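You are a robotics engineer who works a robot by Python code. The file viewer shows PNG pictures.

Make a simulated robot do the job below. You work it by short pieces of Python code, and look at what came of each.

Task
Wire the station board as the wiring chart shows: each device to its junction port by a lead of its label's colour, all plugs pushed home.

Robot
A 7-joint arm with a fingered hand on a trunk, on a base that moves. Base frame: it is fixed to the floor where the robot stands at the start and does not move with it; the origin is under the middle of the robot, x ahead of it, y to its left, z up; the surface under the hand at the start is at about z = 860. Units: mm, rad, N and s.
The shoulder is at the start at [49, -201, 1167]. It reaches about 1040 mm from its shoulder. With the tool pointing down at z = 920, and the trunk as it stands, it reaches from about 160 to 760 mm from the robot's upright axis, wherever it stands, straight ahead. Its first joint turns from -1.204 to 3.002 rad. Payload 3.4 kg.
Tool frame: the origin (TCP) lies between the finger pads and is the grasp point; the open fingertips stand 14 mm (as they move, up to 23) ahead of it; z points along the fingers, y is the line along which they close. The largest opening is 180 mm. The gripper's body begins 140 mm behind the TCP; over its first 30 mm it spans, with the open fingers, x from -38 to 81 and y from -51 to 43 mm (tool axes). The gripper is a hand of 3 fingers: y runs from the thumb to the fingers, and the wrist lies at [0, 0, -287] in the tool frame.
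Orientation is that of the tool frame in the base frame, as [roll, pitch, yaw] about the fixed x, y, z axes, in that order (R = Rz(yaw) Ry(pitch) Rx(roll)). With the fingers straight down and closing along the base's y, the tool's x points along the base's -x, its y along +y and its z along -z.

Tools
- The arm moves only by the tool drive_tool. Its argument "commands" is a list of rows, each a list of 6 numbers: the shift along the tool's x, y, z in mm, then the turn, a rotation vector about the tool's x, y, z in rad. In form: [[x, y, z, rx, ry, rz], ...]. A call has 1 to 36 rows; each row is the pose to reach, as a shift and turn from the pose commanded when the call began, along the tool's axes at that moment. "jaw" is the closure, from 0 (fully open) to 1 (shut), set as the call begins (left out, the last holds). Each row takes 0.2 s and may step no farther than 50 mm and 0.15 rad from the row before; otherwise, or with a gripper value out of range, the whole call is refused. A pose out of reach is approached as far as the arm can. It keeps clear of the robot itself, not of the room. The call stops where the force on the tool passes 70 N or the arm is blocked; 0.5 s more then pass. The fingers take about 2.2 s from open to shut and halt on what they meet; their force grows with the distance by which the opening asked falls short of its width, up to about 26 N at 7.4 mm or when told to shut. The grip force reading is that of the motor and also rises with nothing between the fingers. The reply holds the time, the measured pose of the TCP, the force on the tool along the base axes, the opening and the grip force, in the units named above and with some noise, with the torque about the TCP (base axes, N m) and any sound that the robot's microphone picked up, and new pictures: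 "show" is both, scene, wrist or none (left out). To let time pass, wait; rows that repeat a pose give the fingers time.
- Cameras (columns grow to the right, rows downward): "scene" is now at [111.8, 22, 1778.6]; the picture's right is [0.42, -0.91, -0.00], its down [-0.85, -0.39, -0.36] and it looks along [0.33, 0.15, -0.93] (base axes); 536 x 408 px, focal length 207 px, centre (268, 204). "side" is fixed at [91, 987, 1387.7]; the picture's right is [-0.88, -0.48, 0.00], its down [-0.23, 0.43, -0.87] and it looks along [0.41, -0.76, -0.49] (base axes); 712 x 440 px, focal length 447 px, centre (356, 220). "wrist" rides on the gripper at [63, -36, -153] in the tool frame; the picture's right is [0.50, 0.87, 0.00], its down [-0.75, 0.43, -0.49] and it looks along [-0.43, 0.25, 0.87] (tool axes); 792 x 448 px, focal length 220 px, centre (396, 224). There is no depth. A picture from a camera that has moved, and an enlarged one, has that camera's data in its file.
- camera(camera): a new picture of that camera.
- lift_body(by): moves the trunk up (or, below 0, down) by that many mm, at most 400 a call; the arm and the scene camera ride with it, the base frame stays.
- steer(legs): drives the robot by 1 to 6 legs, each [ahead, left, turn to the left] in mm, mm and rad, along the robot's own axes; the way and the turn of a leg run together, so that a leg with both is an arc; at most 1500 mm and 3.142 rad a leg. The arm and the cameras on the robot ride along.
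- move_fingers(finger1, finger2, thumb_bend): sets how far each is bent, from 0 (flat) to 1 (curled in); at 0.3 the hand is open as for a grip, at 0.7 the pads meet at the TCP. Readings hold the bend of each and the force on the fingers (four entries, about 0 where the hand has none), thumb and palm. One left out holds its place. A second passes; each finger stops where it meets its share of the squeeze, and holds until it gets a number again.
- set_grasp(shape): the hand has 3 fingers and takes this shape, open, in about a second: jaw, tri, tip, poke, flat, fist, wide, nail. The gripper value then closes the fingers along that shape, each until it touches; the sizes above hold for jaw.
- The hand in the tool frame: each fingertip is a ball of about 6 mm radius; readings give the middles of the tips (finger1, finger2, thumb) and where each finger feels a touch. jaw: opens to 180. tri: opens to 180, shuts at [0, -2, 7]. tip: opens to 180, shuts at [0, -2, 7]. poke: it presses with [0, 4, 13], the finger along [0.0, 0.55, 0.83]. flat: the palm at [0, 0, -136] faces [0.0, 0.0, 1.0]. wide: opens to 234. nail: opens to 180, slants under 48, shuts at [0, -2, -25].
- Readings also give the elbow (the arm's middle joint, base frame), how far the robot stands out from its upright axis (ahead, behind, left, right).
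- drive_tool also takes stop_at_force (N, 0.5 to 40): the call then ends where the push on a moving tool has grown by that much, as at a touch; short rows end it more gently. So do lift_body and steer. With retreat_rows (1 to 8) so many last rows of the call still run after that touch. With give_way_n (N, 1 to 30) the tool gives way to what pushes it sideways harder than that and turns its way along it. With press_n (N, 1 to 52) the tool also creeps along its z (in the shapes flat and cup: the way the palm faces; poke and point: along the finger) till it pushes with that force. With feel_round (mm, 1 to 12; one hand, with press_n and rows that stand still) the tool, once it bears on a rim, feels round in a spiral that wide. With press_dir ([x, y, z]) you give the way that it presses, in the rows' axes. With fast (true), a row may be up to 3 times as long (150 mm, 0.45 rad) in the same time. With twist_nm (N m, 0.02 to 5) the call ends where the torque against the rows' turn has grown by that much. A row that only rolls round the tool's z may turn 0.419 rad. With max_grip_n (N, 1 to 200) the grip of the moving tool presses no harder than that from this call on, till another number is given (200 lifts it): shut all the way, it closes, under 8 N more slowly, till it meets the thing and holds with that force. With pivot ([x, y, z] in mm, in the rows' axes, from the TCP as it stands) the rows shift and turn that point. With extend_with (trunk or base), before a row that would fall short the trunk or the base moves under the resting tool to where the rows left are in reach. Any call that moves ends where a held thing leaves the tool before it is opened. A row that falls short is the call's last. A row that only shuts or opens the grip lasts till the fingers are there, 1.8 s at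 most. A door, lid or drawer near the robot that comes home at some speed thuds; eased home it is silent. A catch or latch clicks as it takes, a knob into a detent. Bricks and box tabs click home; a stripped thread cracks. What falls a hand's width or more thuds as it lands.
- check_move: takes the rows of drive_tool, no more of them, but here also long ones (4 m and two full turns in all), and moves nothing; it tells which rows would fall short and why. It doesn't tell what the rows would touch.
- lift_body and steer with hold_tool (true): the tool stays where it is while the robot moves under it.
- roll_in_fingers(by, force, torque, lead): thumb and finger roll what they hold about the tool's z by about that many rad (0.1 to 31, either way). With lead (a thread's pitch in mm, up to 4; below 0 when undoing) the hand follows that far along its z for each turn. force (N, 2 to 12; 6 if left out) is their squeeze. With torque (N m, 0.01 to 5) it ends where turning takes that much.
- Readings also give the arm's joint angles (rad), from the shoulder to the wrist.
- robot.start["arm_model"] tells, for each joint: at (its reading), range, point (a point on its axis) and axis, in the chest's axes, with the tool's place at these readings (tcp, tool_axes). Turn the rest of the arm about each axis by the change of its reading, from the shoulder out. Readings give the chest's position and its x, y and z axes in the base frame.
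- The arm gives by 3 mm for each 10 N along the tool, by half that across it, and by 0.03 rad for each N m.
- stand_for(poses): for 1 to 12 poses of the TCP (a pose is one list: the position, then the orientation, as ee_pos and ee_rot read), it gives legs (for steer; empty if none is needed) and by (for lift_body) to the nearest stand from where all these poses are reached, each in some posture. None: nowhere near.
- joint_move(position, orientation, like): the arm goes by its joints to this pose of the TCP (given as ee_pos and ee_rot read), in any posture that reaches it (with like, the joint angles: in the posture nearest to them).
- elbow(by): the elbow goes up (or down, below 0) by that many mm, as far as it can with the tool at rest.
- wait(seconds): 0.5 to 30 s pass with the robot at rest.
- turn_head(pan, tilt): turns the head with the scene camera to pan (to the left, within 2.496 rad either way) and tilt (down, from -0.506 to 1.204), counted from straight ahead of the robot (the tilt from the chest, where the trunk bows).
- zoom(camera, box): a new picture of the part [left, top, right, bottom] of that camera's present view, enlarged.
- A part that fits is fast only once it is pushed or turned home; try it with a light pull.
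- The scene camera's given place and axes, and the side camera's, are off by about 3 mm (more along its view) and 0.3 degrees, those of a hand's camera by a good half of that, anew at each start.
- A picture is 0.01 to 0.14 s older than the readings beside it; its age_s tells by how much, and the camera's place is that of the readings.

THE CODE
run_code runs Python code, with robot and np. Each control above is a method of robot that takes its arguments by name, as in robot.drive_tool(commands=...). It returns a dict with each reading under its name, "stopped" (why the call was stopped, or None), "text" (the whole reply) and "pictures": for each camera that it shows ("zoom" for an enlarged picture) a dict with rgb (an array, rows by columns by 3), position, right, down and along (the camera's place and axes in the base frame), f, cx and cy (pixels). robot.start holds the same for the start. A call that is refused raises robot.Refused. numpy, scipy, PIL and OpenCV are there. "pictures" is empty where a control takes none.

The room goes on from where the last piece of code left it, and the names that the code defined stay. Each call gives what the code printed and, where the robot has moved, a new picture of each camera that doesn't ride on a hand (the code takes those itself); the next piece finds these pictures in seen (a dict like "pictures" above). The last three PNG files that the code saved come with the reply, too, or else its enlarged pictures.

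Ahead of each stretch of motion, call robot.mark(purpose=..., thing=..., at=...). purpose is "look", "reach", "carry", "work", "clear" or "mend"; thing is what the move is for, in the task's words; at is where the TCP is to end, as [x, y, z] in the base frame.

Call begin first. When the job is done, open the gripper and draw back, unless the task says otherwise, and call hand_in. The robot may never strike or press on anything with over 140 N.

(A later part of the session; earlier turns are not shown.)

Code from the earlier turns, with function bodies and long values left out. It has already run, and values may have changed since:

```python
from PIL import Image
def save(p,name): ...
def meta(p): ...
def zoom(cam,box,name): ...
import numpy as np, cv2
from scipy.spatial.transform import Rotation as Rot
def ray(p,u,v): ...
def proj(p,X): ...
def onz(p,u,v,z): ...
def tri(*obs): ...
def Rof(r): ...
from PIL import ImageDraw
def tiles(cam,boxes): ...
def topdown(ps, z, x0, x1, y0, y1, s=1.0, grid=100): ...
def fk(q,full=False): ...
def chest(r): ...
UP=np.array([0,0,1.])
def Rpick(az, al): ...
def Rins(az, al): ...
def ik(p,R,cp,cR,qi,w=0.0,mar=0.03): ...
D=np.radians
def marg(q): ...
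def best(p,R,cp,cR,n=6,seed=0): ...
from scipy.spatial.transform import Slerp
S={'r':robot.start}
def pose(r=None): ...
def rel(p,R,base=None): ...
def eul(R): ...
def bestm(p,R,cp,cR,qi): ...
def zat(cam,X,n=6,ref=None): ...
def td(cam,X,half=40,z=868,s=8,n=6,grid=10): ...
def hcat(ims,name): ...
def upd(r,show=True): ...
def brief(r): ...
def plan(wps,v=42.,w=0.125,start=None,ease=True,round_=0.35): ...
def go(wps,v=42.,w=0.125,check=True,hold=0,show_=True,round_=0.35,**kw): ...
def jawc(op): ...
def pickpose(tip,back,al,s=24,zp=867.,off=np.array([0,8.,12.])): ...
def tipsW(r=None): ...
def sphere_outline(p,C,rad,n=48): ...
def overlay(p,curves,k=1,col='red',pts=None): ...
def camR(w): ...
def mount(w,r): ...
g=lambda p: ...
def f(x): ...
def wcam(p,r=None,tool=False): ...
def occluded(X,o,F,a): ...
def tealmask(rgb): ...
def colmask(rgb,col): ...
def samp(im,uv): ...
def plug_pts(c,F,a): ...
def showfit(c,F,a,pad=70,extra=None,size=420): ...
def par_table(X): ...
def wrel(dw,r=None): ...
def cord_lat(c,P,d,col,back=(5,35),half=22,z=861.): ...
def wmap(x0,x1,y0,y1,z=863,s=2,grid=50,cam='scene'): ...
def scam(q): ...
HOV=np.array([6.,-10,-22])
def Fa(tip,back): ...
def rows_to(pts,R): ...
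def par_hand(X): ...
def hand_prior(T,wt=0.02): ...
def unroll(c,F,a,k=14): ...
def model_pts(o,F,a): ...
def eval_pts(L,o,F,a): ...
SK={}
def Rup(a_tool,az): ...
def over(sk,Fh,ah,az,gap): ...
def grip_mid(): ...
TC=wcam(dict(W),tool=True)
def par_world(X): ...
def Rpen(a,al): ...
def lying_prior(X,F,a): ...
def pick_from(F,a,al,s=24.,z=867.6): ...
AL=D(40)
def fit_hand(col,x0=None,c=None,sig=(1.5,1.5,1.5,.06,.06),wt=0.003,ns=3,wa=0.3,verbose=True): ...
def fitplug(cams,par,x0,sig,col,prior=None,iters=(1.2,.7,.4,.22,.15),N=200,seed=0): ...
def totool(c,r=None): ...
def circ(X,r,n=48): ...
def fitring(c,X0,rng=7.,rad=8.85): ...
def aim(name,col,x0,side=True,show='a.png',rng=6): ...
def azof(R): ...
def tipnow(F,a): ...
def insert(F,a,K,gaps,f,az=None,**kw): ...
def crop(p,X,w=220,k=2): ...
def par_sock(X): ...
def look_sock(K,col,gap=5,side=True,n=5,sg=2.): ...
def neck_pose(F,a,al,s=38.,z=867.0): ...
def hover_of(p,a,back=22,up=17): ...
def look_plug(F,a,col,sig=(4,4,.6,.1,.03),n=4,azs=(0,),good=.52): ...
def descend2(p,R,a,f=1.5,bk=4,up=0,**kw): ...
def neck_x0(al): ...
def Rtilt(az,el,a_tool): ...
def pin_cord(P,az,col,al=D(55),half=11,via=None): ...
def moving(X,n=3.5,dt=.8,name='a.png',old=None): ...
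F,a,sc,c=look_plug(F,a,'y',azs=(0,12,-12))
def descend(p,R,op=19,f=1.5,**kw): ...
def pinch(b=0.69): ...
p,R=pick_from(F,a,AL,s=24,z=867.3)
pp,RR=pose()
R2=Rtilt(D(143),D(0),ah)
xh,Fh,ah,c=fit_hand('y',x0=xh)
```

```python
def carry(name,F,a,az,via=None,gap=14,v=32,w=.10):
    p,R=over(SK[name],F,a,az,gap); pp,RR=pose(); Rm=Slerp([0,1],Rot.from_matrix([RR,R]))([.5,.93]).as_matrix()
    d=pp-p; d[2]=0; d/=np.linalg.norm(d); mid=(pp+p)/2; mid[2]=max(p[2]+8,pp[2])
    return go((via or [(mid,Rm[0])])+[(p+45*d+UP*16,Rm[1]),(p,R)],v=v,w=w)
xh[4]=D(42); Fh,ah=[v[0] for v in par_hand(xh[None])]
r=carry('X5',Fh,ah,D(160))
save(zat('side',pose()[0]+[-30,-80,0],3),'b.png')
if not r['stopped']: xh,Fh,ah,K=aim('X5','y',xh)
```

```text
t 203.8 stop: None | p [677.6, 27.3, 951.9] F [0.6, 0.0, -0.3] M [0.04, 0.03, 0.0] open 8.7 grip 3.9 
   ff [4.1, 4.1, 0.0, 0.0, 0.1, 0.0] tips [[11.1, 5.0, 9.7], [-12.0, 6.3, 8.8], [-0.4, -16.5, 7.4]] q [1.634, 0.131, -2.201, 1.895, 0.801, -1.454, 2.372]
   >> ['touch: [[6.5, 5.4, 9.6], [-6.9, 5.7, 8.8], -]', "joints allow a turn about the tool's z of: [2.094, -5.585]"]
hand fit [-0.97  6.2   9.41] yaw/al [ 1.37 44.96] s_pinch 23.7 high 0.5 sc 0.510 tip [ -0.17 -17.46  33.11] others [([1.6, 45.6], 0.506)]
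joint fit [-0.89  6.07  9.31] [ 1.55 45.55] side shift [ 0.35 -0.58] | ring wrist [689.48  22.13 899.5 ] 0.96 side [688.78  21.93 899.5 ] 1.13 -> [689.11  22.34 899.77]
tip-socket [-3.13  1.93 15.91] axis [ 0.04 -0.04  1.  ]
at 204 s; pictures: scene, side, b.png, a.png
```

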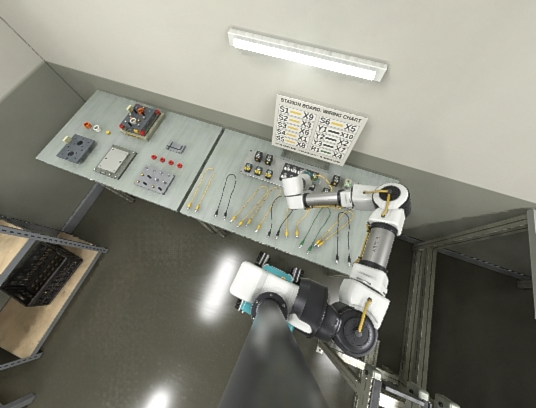

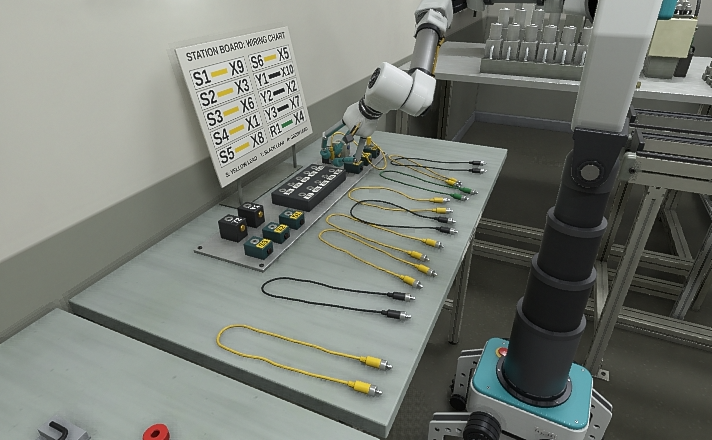

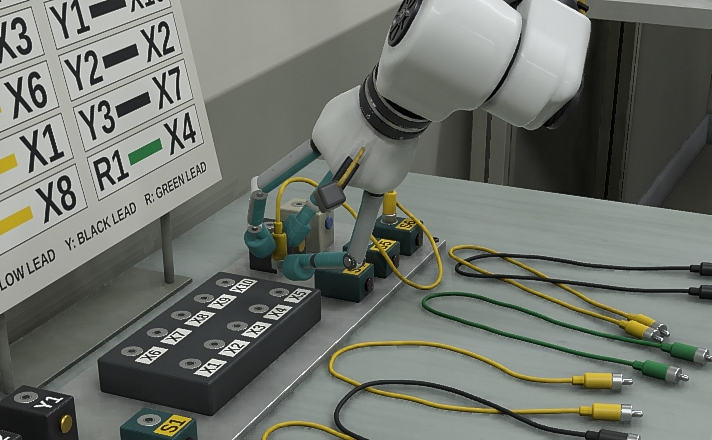

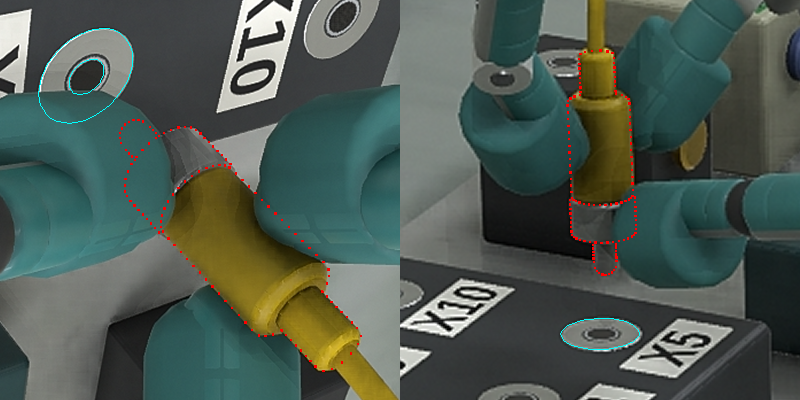

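```python
def seat(F,a,K,depth=8.0):
    pp,RR=pose(); p0,R=over(K,F,a,azof(RR),0)
    pl=plan([(p0+UP*6,R)],v=6,w=.05,ease=False)+[(p0+UP*g,R) for g in (4,2,0,-2,-4,-6,-depth)]
    r=upd(robot.drive_tool(commands=[[float(x) for x in rel(*q)] for q in pl],stop_at_force=7)); print('tip-socket (rigid)',tipnow(F,a)-K)
    return r
def depth_check(col,x0,K):
    pp,RR=pose(); a0=par_hand(np.array(x0)[None])[1][0]
    F,a,ims=look_sock(K,col,gap=6.5,side=USESIDE); return F,a,ims
USESIDE=True
robot.mark(purpose='work',thing='plug into X5',at=[float(v) for v in over(K,Fh,ah,D(160),-9.5)[0]])
r=seat(Fh,ah,K)
SHS=np.array([.3,-.6])
F,a,ims=depth_check('y',xh,K); hcat(ims,'a.png')
```

```text
t 206.3 stop: None | p [676.2, 27.4, 927.4] F [-0.1, 0.3, 2.5] M [-0.01, -0.01, -0.04] open 7.3 grip 3.9 
   ff [4.0, 3.6, 0.0, 0.0, 0.0, 0.0] tips [[10.1, 3.3, 7.9], [-11.4, 7.0, 8.8], [-0.4, -16.5, 7.4]] q [1.531, 0.11, -2.201, 1.831, 0.705, -1.52, 2.36]
   >> ['touch: [[6.3, 4.2, 7.5], [-7.6, 6.9, 9.9], -]', "joints allow a turn about the tool's z of: [2.094, -5.585]"]
tip-socket (rigid) [-2.98  0.52 -8.04]
in socket: face-K [-0.48 -0.93  4.38] axis [ 0.04 -0.04  1.  ] sc 0.98 [-0.76 -1.96]
at 206 s; pictures: scene, side, a.png
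```

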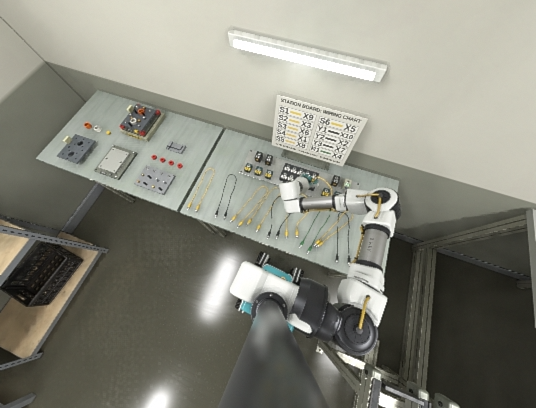

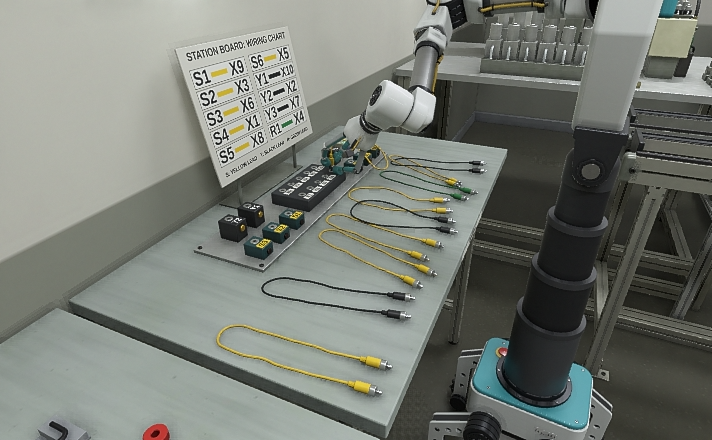

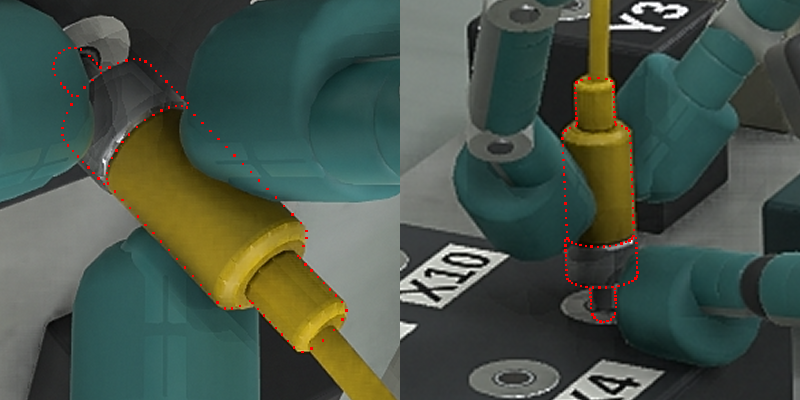

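```python
NECK=np.array([0,4.8,7.3])
def to_neck(K,col):
    pp,RR=pose(); tg=K+UP*43.5-RR@NECK; dl=tg-pp
    r=upd(robot.drive_tool(commands=[[0.]*6,wrel([0,0,dl[2]*.35]),wrel(dl*[.6,.6,.8]),wrel(dl)],jaw=jawc(23)))
    F,a,ims=look_sock(K,col,gap=5.8,side=USESIDE); pp,RR=pose(); e=RR.T@(F+38*a-pp)-NECK; print('neck error (tool)',e,'world',RR@e)
    return F,a,ims
F,a,ims=to_neck(K,'y'); hcat(ims,'a.png')
```

```text
t 208.4 stop: None | p [683.1, 25.6, 944.2] F [0.1, 0.3, -0.2] M [-0.01, 0.02, 0.02] open 23.0 grip 0.0 
   ff [0.0, 0.1, 0.1, 0.0, 0.0, 0.1] tips [[15.4, 9.3, 7.1], [-15.7, 9.8, 7.0], [0.1, -18.2, 6.9]] q [1.553, 0.124, -2.176, 1.847, 0.724, -1.527, 2.335]
   >> ["joints allow a turn about the tool's z of: [2.094, -5.585]"]
in socket: face-K [ 0.6  -1.44  7.42] axis [ 0.13 -0.15  0.98] sc 1.09 [-0.38 -0.69]
neck error (tool) [-5.93  5.44  3.03] world [ 3.62 -7.57  1.9 ]
at 208 s; pictures: scene, side, a.png
```

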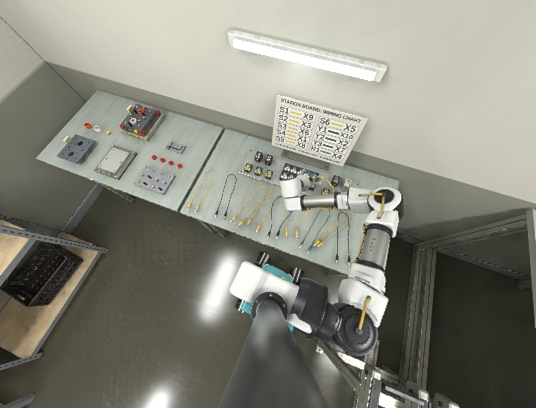

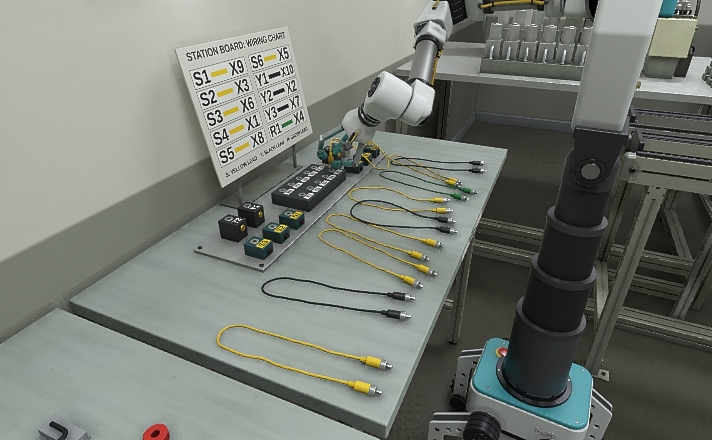

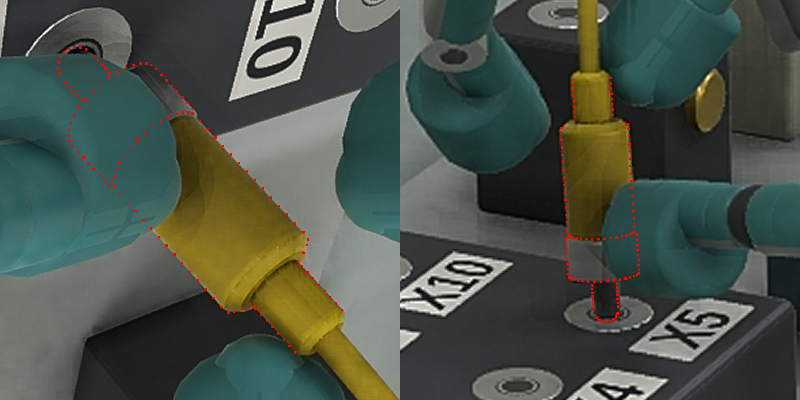

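```python
def neck_pinch(F,a):
    pp,RR=pose(); e=F+37.7*a-(pp+RR@NECK)
    if np.linalg.norm(e)>1.6: upd(robot.drive_tool(commands=[wrel(e*.6),wrel(e)]))
    r=upd(robot.move_fingers(finger1=0.71,finger2=0.71)); return r
def push_home(K,depth=23.):
    pp,RR=pose(); T=tipsW(); mid=(T[0]+T[1])/2; e=K-mid; hgt=-e[2]; e[2]=0
    h=-RR[:,1].copy(); h[2]=0; h/=np.linalg.norm(h); d0=hgt-41.5
    rows=[wrel(e*.55),wrel(e-UP*max(d0,0)*.7)]
    for d in np.linspace(3,depth-3,7): rows.append(wrel(e+h*8.5*d/20-UP*(d0+d)))
    rows.append(rows[-1])
    r=upd(robot.drive_tool(commands=rows,stop_at_force=22)); T=tipsW(); print('height',round(hgt,1),'tips-K',(T[0]+T[1])/2-K)
    return r,h
r=neck_pinch(F,a); print(tipsW()-K)
if min(r['finger forces'][:2])>2:
    r,h=push_home(K)
hcat([crop(zat('side',K+UP*20,6),K+UP*20),Image.fromarray(zat('wrist',Fh,5,ref=TC)['rgb'])],'a.png')
```

```text
t 209.3 stop: None | p [687.7, 18.7, 946.9] F [-0.9, -0.1, -0.2] M [-0.01, -0.03, 0.0] open 23.0 grip 0.1 
   ff [0.0, 0.0, 0.0, 0.1, 0.0, 0.0] tips [[15.4, 9.3, 7.1], [-15.7, 9.8, 7.0], [0.1, -18.2, 6.9]] q [1.578, 0.14, -2.189, 1.862, 0.731, -1.513, 2.335]
   >> ["joints allow a turn about the tool's z of: [2.094, -5.585]"]
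t 210.3 stop: None | p [687.5, 18.8, 946.7] F [-0.5, -0.3, -0.6] M [0.01, -0.02, -0.02] open 5.2 grip 0.2 
   ff [0.0, 0.1, 0.0, 0.1, 0.1, 0.0] tips [[5.3, 1.8, 5.9], [-6.2, 2.5, 5.7], [0.1, -18.2, 6.9]] q [1.578, 0.14, -2.189, 1.862, 0.731, -1.511, 2.337]
   >> ['mean force: [0.05, 0.05, 0.06]']
[[  5.32  -0.48  43.95]
 [  1.73 -11.39  44.86]
 [ -9.09  -1.17  29.12]]
at 211 s; pictures: scene, side, a.png
```

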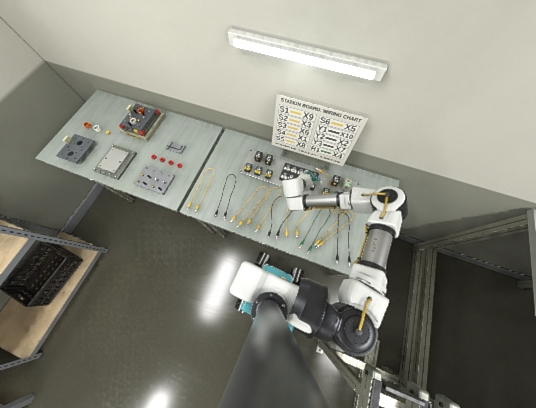

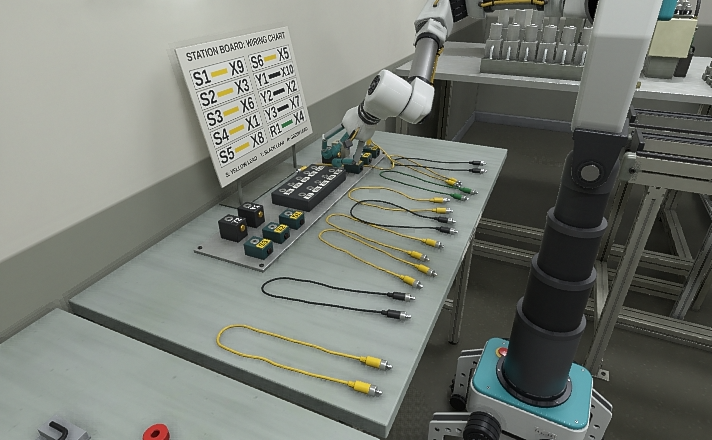

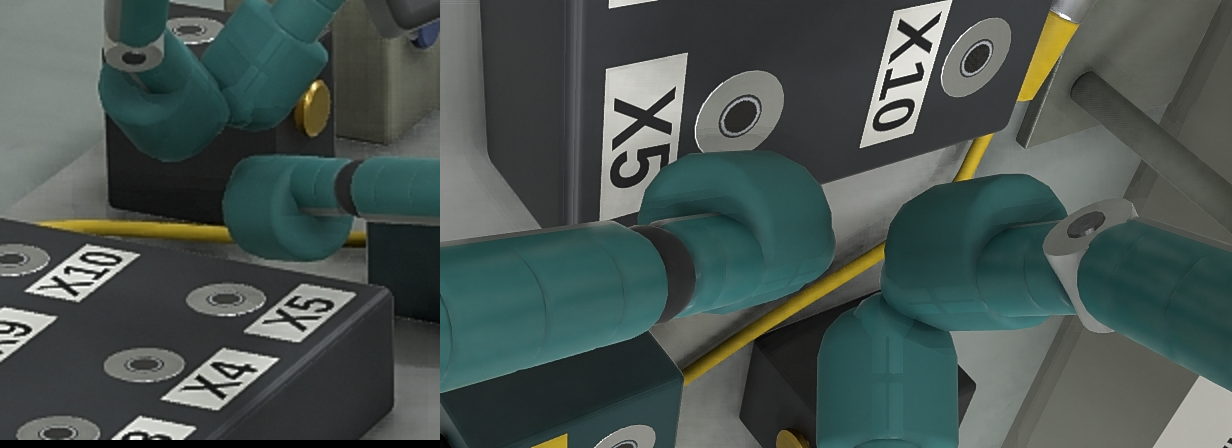

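```python
save(robot.camera(camera='wrist')['pictures']['wrist'],'a.png'); save(zat('side',[770,0,890],4),'b.png')
wmap(560,930,-300,200,s=2,cam='scene',z=870).save('c.png')
```

```text
at 211 s; pictures: a.png, b.png, c.png
```

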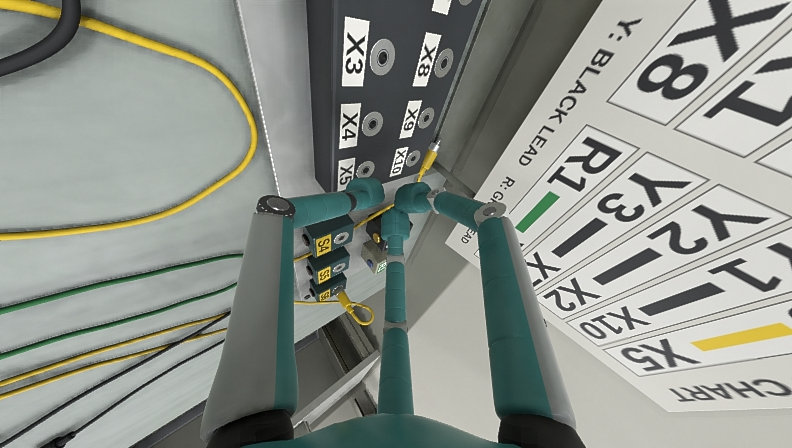

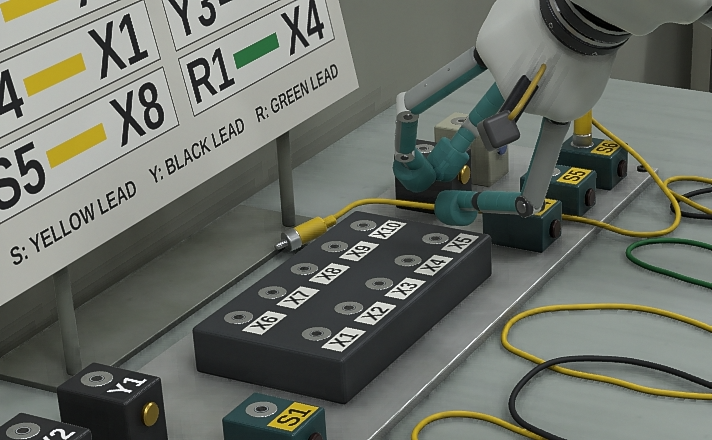

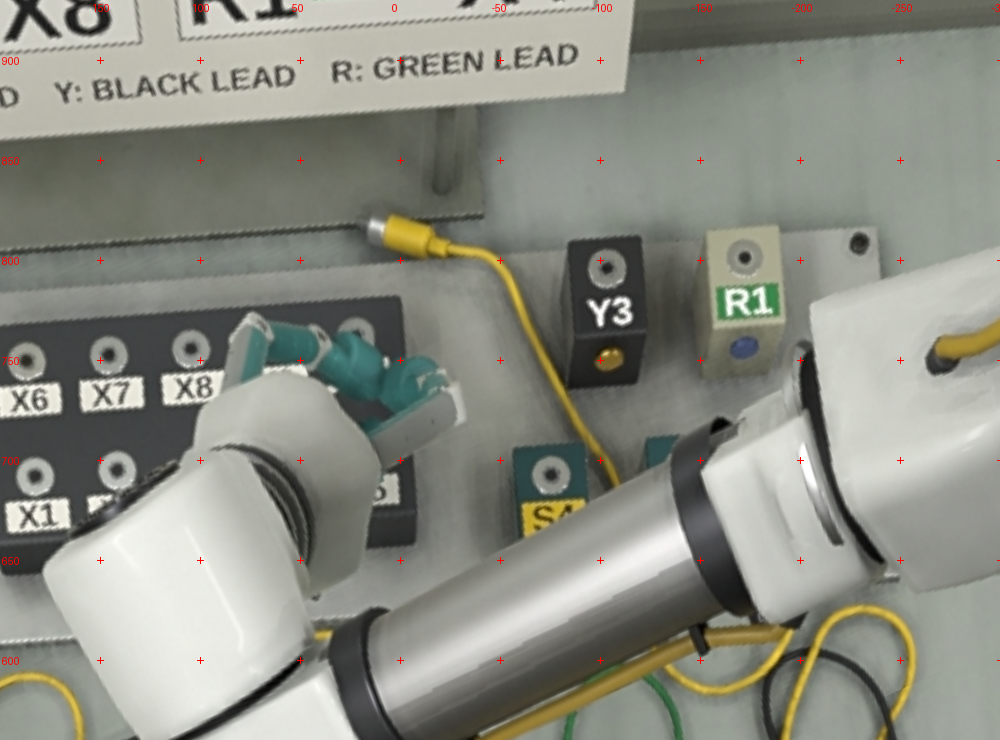

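```python
SK['X5']=K.copy()
pp,RR=pose(); R=Rins(D(178),D(25)); p=np.array([660,-75,985.])
robot.mark(purpose='mend',thing='yellow lead, plug fallen behind the junction block',at=[float(v) for v in p])
r=go([(pp+[-12,0,30],RR),(p,R)],jaw=jawc(60),v=35)
save(robot.camera(camera='wrist')['pictures']['wrist'],'a.png'); save(zat('side',[700,-90,890],3.5),'b.png')
wmap(540,860,-280,80,s=2.6,cam='wrist',z=870).save('c.png')
```

```text
t 213.0 stop: None | p [659.8, -74.1, 983.9] F [0.6, 0.3, 0.4] M [-0.02, 0.01, 0.01] open 59.3 grip 0.0 
   ff [0.1, 0.0, 0.0, 0.0, 0.0, 0.0] tips [[31.2, 18.3, 6.4], [-31.8, 18.1, 7.4], [-0.5, -36.3, 7.4]] q [1.763, 0.578, -2.145, 2.11, 0.97, -1.131, 1.77]
   >> ["joints allow a turn about the tool's z of: [2.793, -4.887]"]
at 213 s; pictures: scene, side, a.png, b.png, c.png
```

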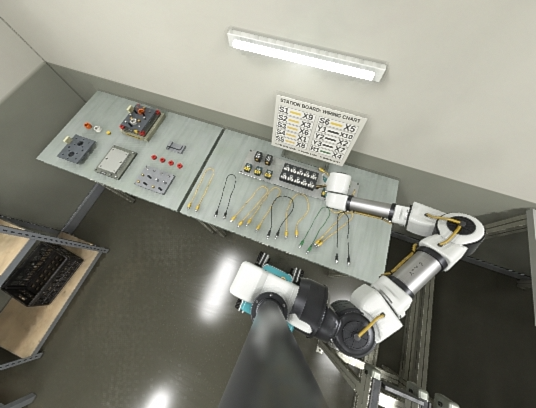

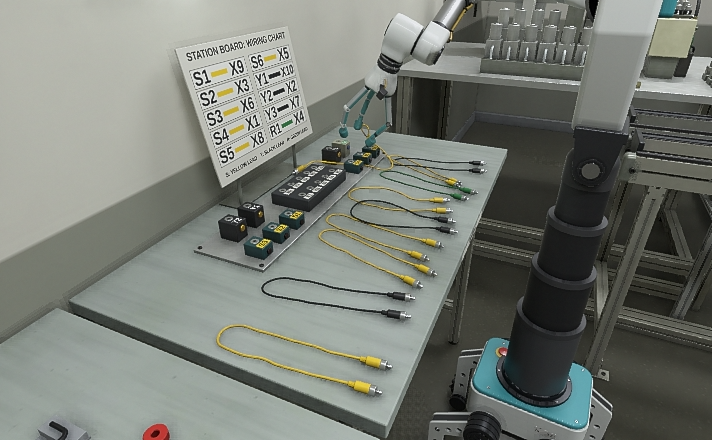

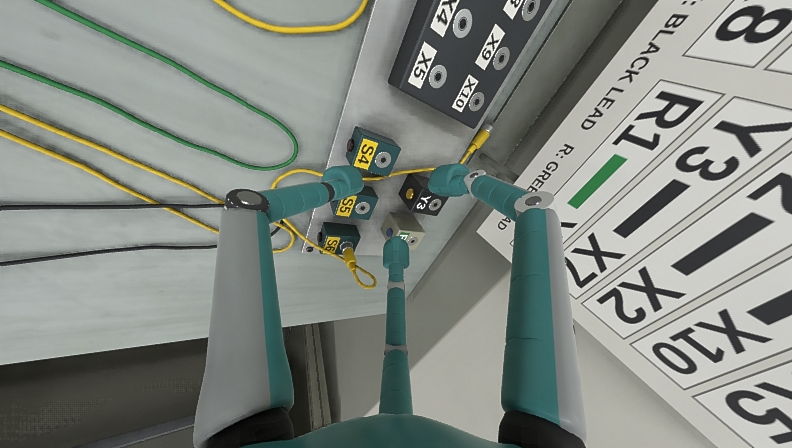

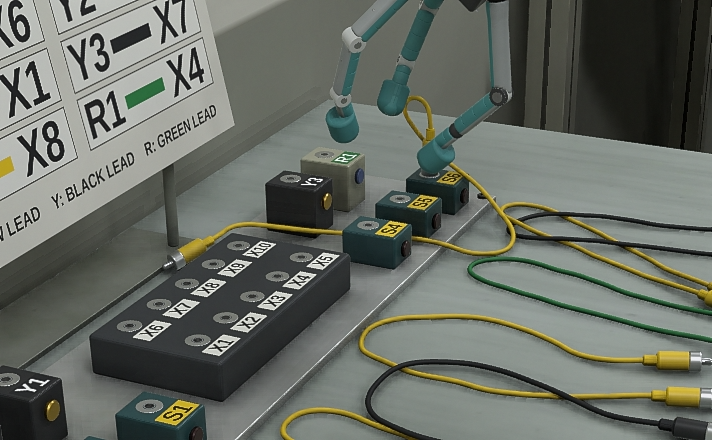

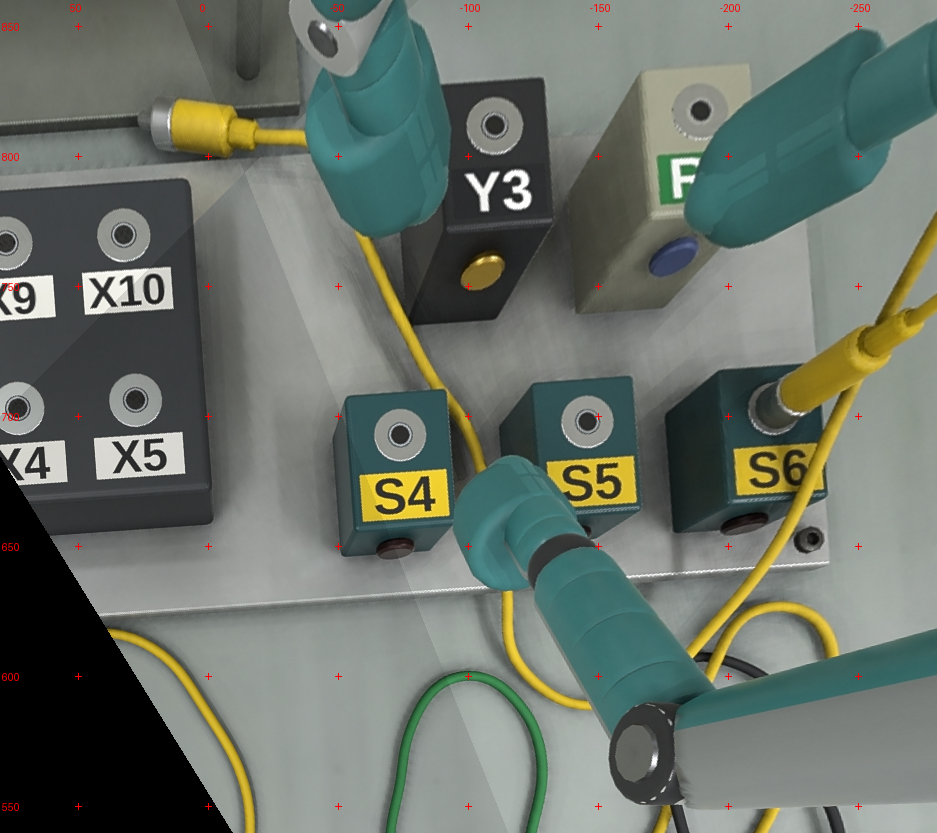

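```python
im=wmap(250,900,-480,680,z=863,s=1.3,grid=50,cam='scene')
print(type(im))
(im if hasattr(im,'save') else Image.fromarray(im)).save('m1.png')
r=robot.camera(camera='side'); save(r['pictures']['side'],'side.png')
r=robot.camera(camera='wrist'); save(r['pictures']['wrist'],'wrist.png')
```

```text
<class 'PIL.Image.Image'>
at 213 s; pictures: m1.png, side.png, wrist.png
```

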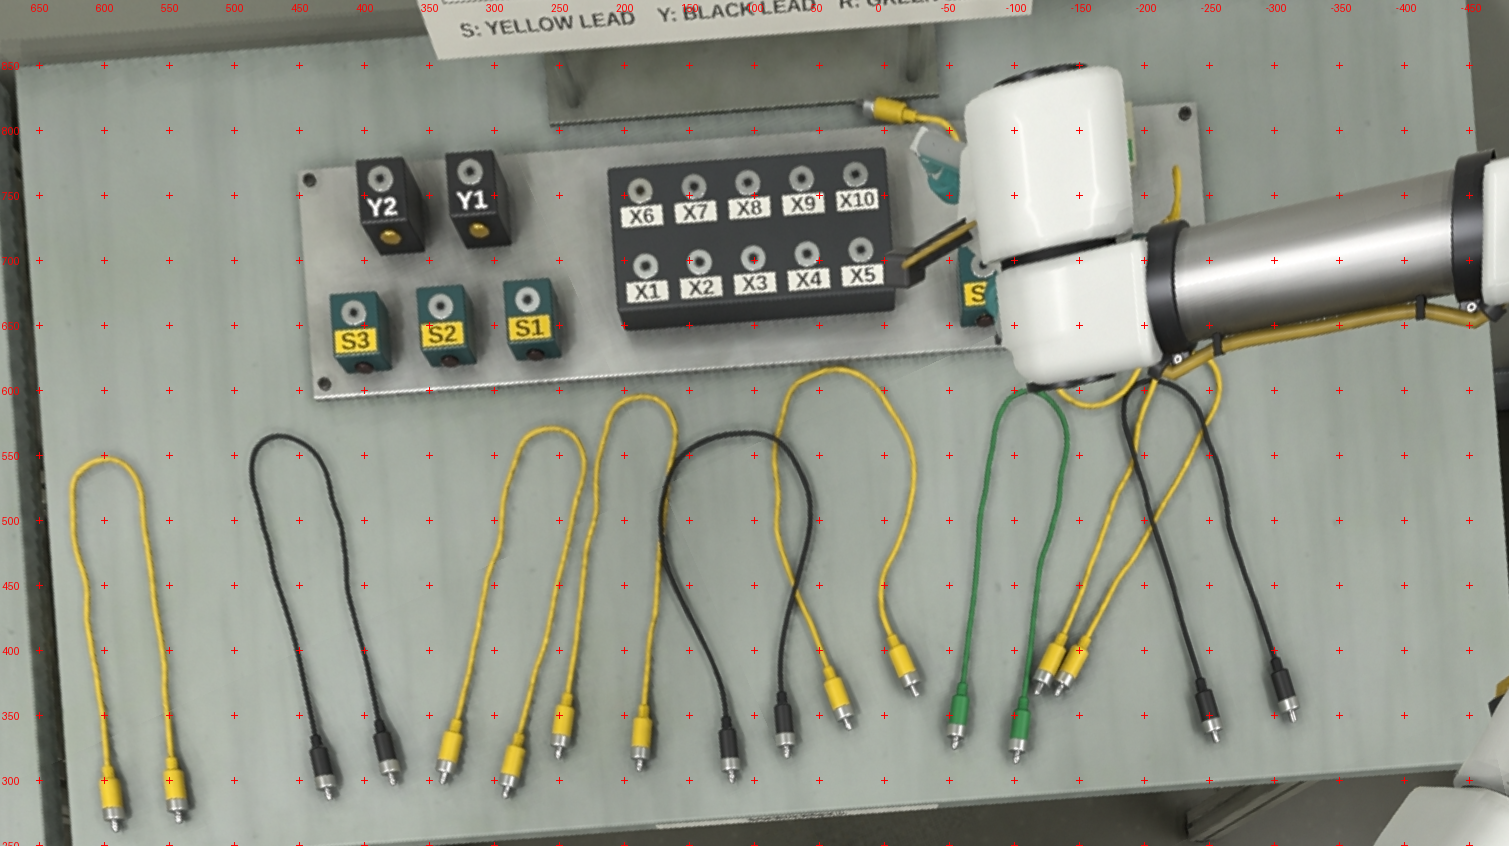

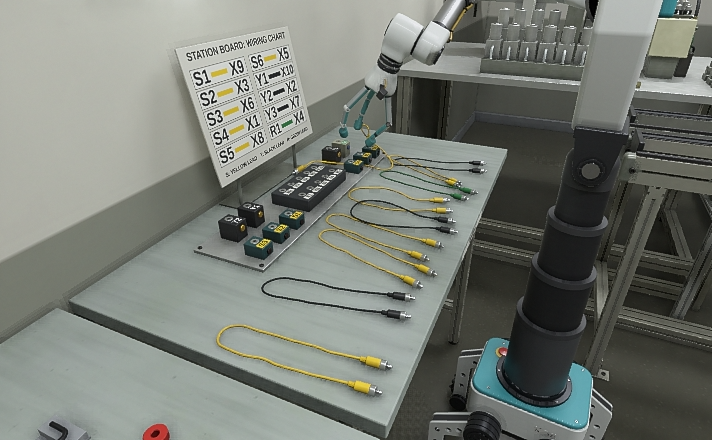

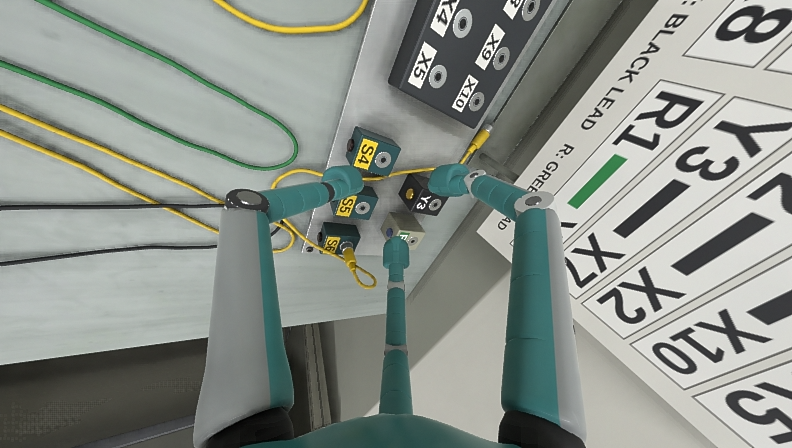

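```python
pp,RR=pose()
cw1=wcam(zat('wrist',RR.T@(np.array([760,-55,870])-pp),4,ref=TC)); cw2=wcam(zat('wrist',RR.T@(np.array([660,-190,910])-pp),4,ref=TC))
cs1=zat('side',[740,-90,900],4)
save(cw1,'a.png'); save(cw2,'b.png'); Image.fromarray(cs1['rgb']).resize((1424,880),Image.LANCZOS).save('c.png')
print(cw1['rgb'].shape,cs1['rgb'].shape,cw1['position'])
```

```text
(448, 792, 3) (440, 712, 3) [ 564.     -7.45 1105.6 ]
at 213 s; pictures: a.png, b.png, c.png
```

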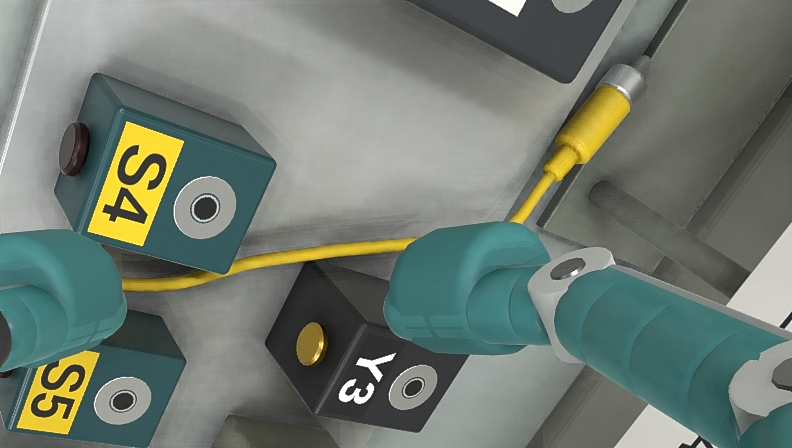

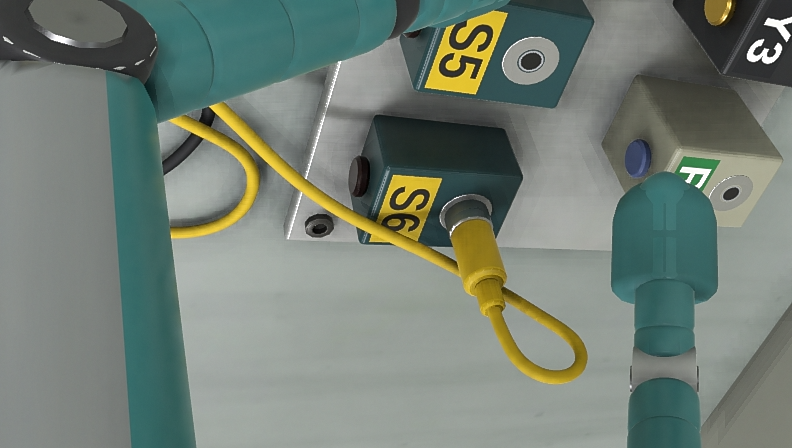

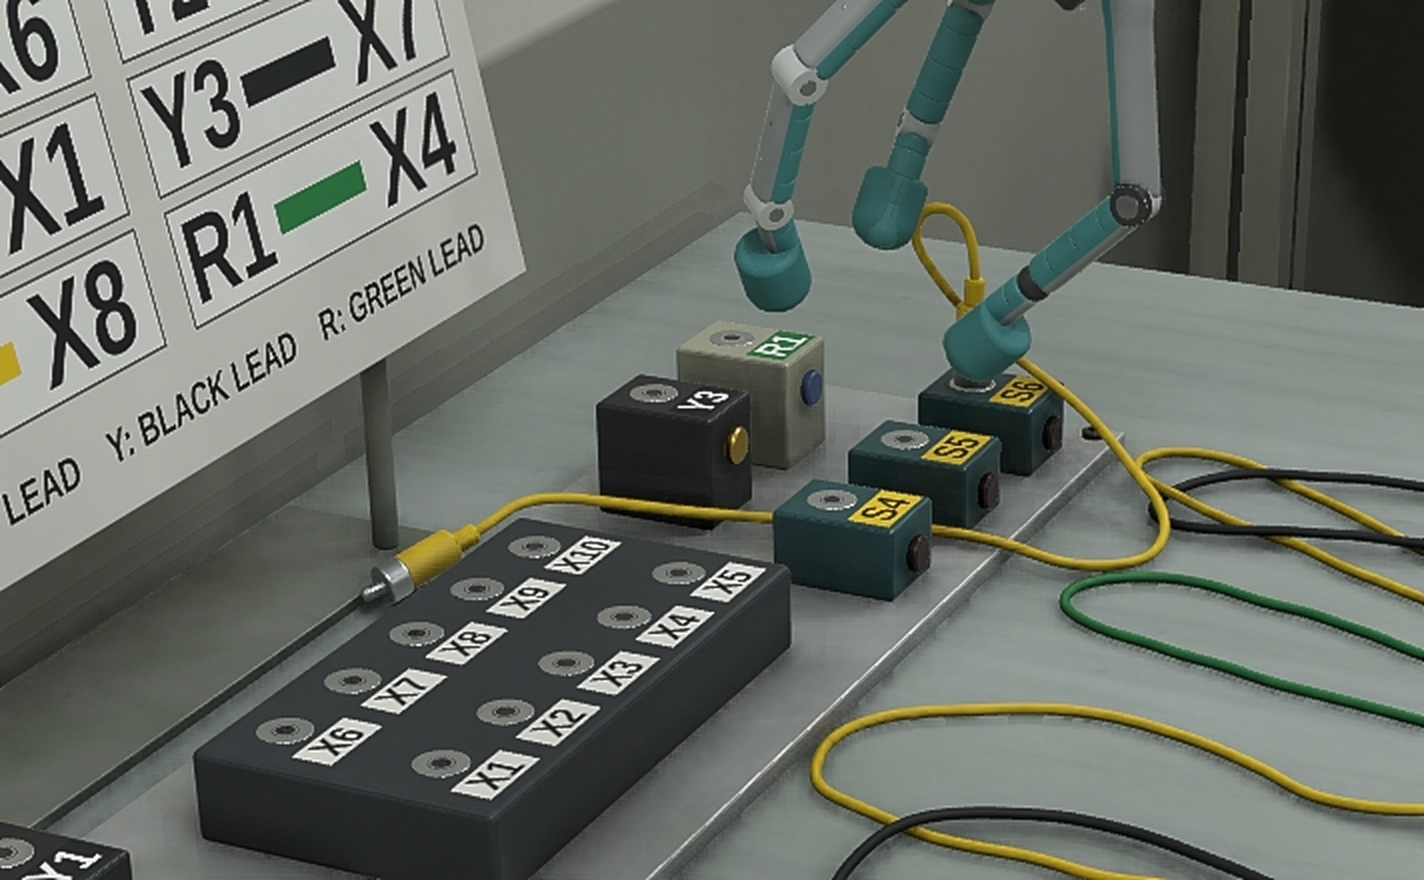

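```python
def rayd(c,uv):
    d=c['along']+(uv[0]-c['cx'])/c['f']*np.array(c['right'])+(uv[1]-c['cy'])/c['f']*np.array(c['down']); return d/np.linalg.norm(d)
def polytri(c1,P1,c2,P2):
    P2=np.array(P2,float); t=np.linspace(0,len(P2)-1,60*len(P2)); Q=np.c_[np.interp(t,np.arange(len(P2)),P2[:,0]),np.interp(t,np.arange(len(P2)),P2[:,1])]
    D2=np.array([rayd(c2,q) for q in Q]); o1=np.array(c1['position']);o2=np.array(c2['position']); out=[]
    for p in P1:
        d=rayd(c1,p); n=np.cross(d,D2); n/=np.linalg.norm(n,axis=1)[:,None]; e=n@(o2-o1)
        idx=[i for i in range(len(e)-1) if e[i]*e[i+1]<=0] or [int(np.argmin(abs(e)))]
        res=[]
        for i in idx:
            s=np.linalg.lstsq(np.c_[d,-D2[i]],o2-o1,rcond=None)[0]; res.append((o1+s[0]*d).round(1).tolist()+[round(float(e[i]),1)])
        print(p,res); out.append(res)
    return out
sp=np.array([(372,595),(395,580),(460,542),(478,528),(520,503),(560,497),(620,503),(700,514),(772,517),(935,532),(1000,544),(1060,562),(1120,565),(1160,540)])/2
o=polytri(cw1,[(632,70),(565,160),(553,172),(535,198),(515,222),(415,243),(350,250),(280,257),(235,264),(170,284),(125,285)],cs1,sp)
sp2=np.array([(1160,540),(1163,505),(1140,470),(1100,425),(1060,392),(1020,355),(950,295),(920,250),(920,215),(935,207),(960,218),(975,260),(975,285)])/2
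o=polytri(cw2,[(215,105),(260,148),(300,185),(360,220),(420,250),(460,270),(510,295),(560,325),(582,355),(555,378),(520,360),(497,320)],cs1,sp2)
```

```text
(632, 70) [[807.7, 21.0, 873.5, -0.0]]
(565, 160) [[800.5, -11.7, 878.5, -0.0]]
(553, 172) [[791.9, -16.5, 885.4, -0.0]]
(535, 198) [[792.0, -26.0, 885.3, -0.0]]
(515, 222) [[789.9, -35.4, 885.9, -0.1]]
(415, 243) [[758.8, -55.1, 884.4, -0.1]]
(350, 250) [[740.2, -66.1, 880.8, -0.3]]
(280, 257) [[718.9, -76.7, 879.4, -0.3]]
(235, 264) [[706.3, -84.2, 878.2, -0.4]]
(170, 284) [[691.7, -98.7, 873.8, -0.6]]
(125, 285) [[678.4, -103.8, 873.2, -0.5]]
(215, 105) [[605.1, -171.9, 887.6, 0.0]]
(260, 148) [[619.2, -181.8, 891.6, 0.1]]
(300, 185) [[632.8, -191.4, 894.8, 0.1]]
(360, 220) [[651.3, -195.8, 902.8, 0.2]]
(420, 250) [[667.9, -194.6, 915.0, 0.2]]
(460, 270) [[679.6, -194.6, 922.3, 0.1]]
(510, 295) [[694.7, -195.0, 931.3, 0.4], [668.7, -157.7, 966.0, -0.1]]
(560, 325) [[704.3, -188.9, 948.1, 0.0], [675.5, -151.7, 980.4, -0.1]]
(582, 355) [[703.5, -183.1, 964.1, 0.1], [696.8, -174.7, 970.9, -0.0]]
(555, 378) [[730.1, -235.5, 932.3, 0.2], [696.5, -189.4, 967.3, -0.1]]
(520, 360) [[725.3, -245.9, 916.2, 0.2], [688.0, -190.8, 960.0, -0.1]]
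(497, 320) [[704.3, -220.7, 919.2, 0.3], [680.5, -184.5, 950.8, -0.0]]
at 213 s; pictures: none, as the robot has not moved
```

```python
pp,RR=pose()
cw=wcam(zat('wrist',RR.T@(np.array([800,0,878])-pp),6,ref=TC)); cs=zat('side',[800,0,878],6)
cs2=dict(cs); cs2['position']=cs['position']-SHS[0]*np.array(cs['right'])-SHS[1]*np.array(cs['down'])
x,F,a,sc=fitplug([cw,cs2],par_world,[801,5,876,D(68),.25],(3,3,3,.1,.1),'y',N=300,iters=(1.5,1.,.7,.4,.22,.15))
print(x[:3],np.degrees(x[3:]),sc,'face',F,'tip',F-9.5*a,'s24',F+24*a,'neck end',F+41.5*a)
FS,aS=F,a
hcat([showfit(cw,F,a,size=500),showfit(cs2,F,a,size=500)],'a.png')
w0=wcam(robot.camera(camera='wrist')['pictures']['wrist'])
def tri2(c1,u1,c2,u2):
    o1,o2=np.array(c1['position']),np.array(c2['position']); d1,d2=rayd(c1,u1),rayd(c2,u2); s=np.linalg.lstsq(np.c_[d1,-d2],o2-o1,rcond=None)[0]; A,B=o1+s[0]*d1,o2+s[1]*d2; return (A+B)/2,np.linalg.norm(A-B)
for u1,u2 in (((533,205),(800,80)),((247,205),(1135,200))):
    X,e=tri2(w0,u1,cs1,np.array(u2)/2); print(RR.T@(X-pp),e)
ch=zat('side',pp-RR[:,2]*70,4); Image.fromarray(ch['rgb']).resize((1424,880),Image.LANCZOS).save('c.png')
```

```text
[810.11   5.04 871.32] [66.11 15.46] 1.1500773356346423 face [816.36  19.14 867.05] tip [820.06  27.51 864.52] s24 [806.99  -2.01 873.45] neck end [800.16 -17.44 878.12]
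[ 59.38  30.78 -72.76] 4.968461744202392
[  5.22 -69.29 -77.79] 4.014366310964096
at 213 s; pictures: a.png, c.png
```

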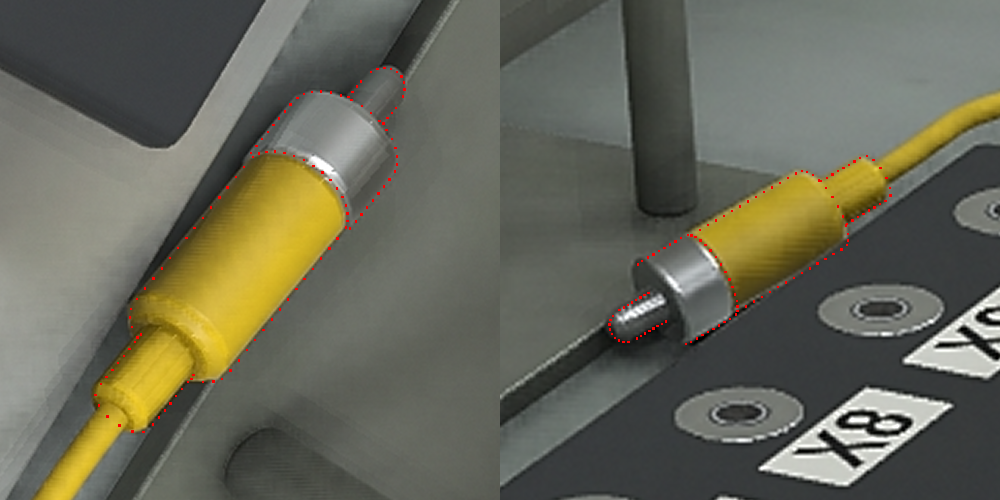

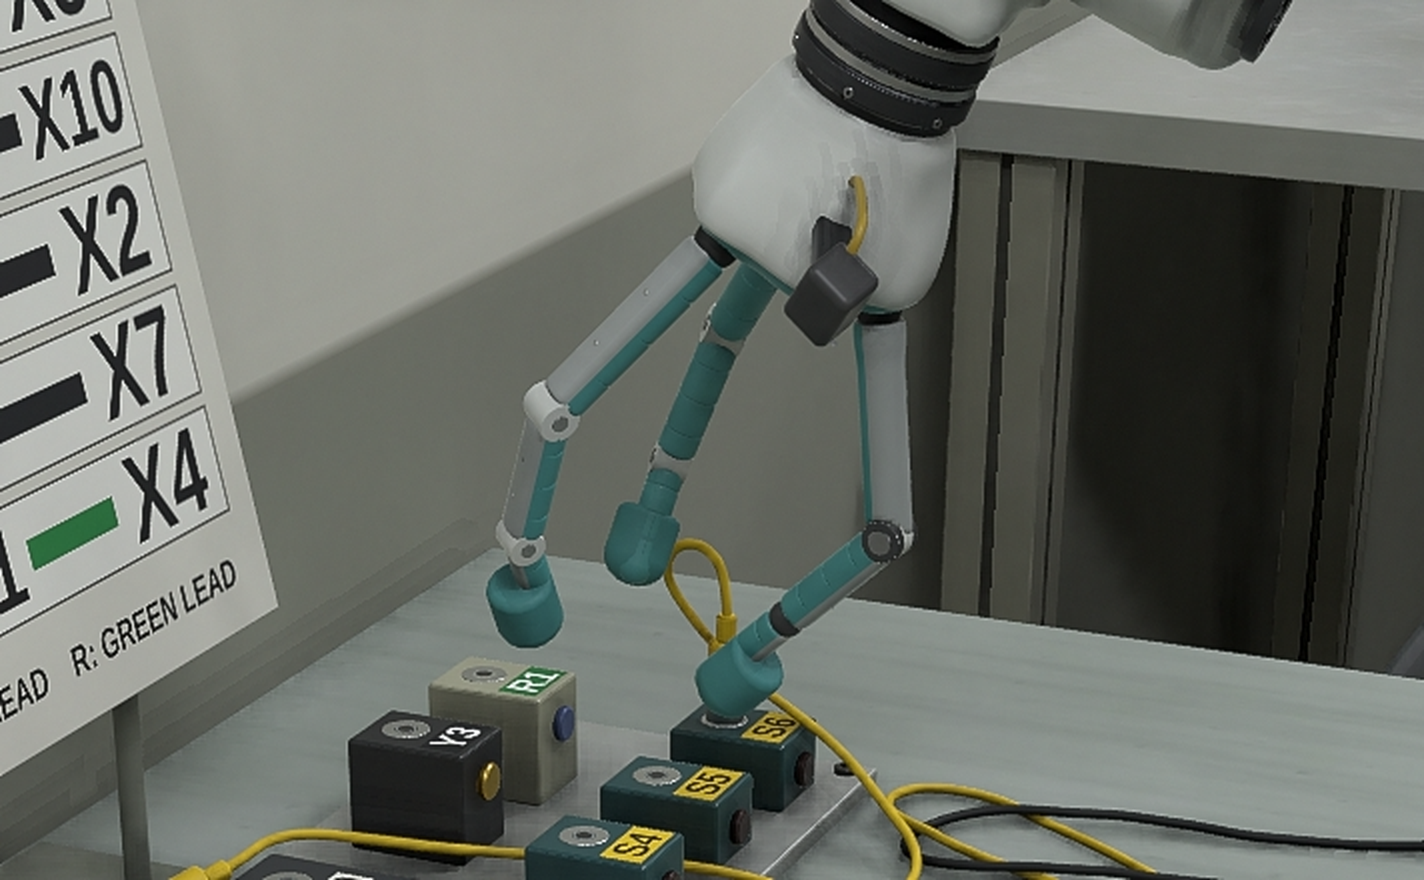

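```python
c1=wcam(zat('wrist',RR.T@(np.array([830,-25,880])-pp),4,ref=TC)); c2=zat('side',[830,-25,890],6)
def ann(c,pts,name=None,k=1):
    im=Image.fromarray(c['rgb']); d=ImageDraw.Draw(im)
    for P in pts:
        uv=proj(c,np.array(P,float)); d.line([tuple(x) for x in uv],fill='red')
    return im
def box(x0,x1,y0,y1,z0,z1,cen=None,ang=D(3.6)):
    c=np.array([(x0+x1)/2,(y0+y1)/2,(z0+z1)/2]); return dict(c=c,h=np.array([x1-x0,y1-y0,z1-z0])/2,R=Rot.from_euler('z',ang).as_matrix())
def boxlines(b):
    import itertools
    V={s:b['c']+b['R']@(b['h']*np.array(s)) for s in itertools.product((-1,1),repeat=3)}
    return [[V[s],V[t]] for s in V for t in V if sum(x!=y for x,y in zip(s,t))==1 and s<t]
BX={'J':box(648,762,-4,210,866,898.5),'Y3':box(735,783,-116,-76,866,911),'R1':box(739,787,-181,-141,866,911),'S4':box(646,696,-90,-50,866,895),'S5':box(650,700,-154,-114,866,895),'S6':box(654,704,-218,-178,866,895),'plate':box(614,793,-240,440,860,866)}
L=sum([boxlines(b) for b in BX.values()],[])+[[[843,-22,862],[843,-22,950]],[[801,320,947],[831,-103,949]],[[891,-95,1243],[831,-103,949]]]
hcat([ann(c1,L),ann(c2,L)],'a.png')
ann(w0,L).save('b.png')
```

```text
at 213 s; pictures: a.png, b.png
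```

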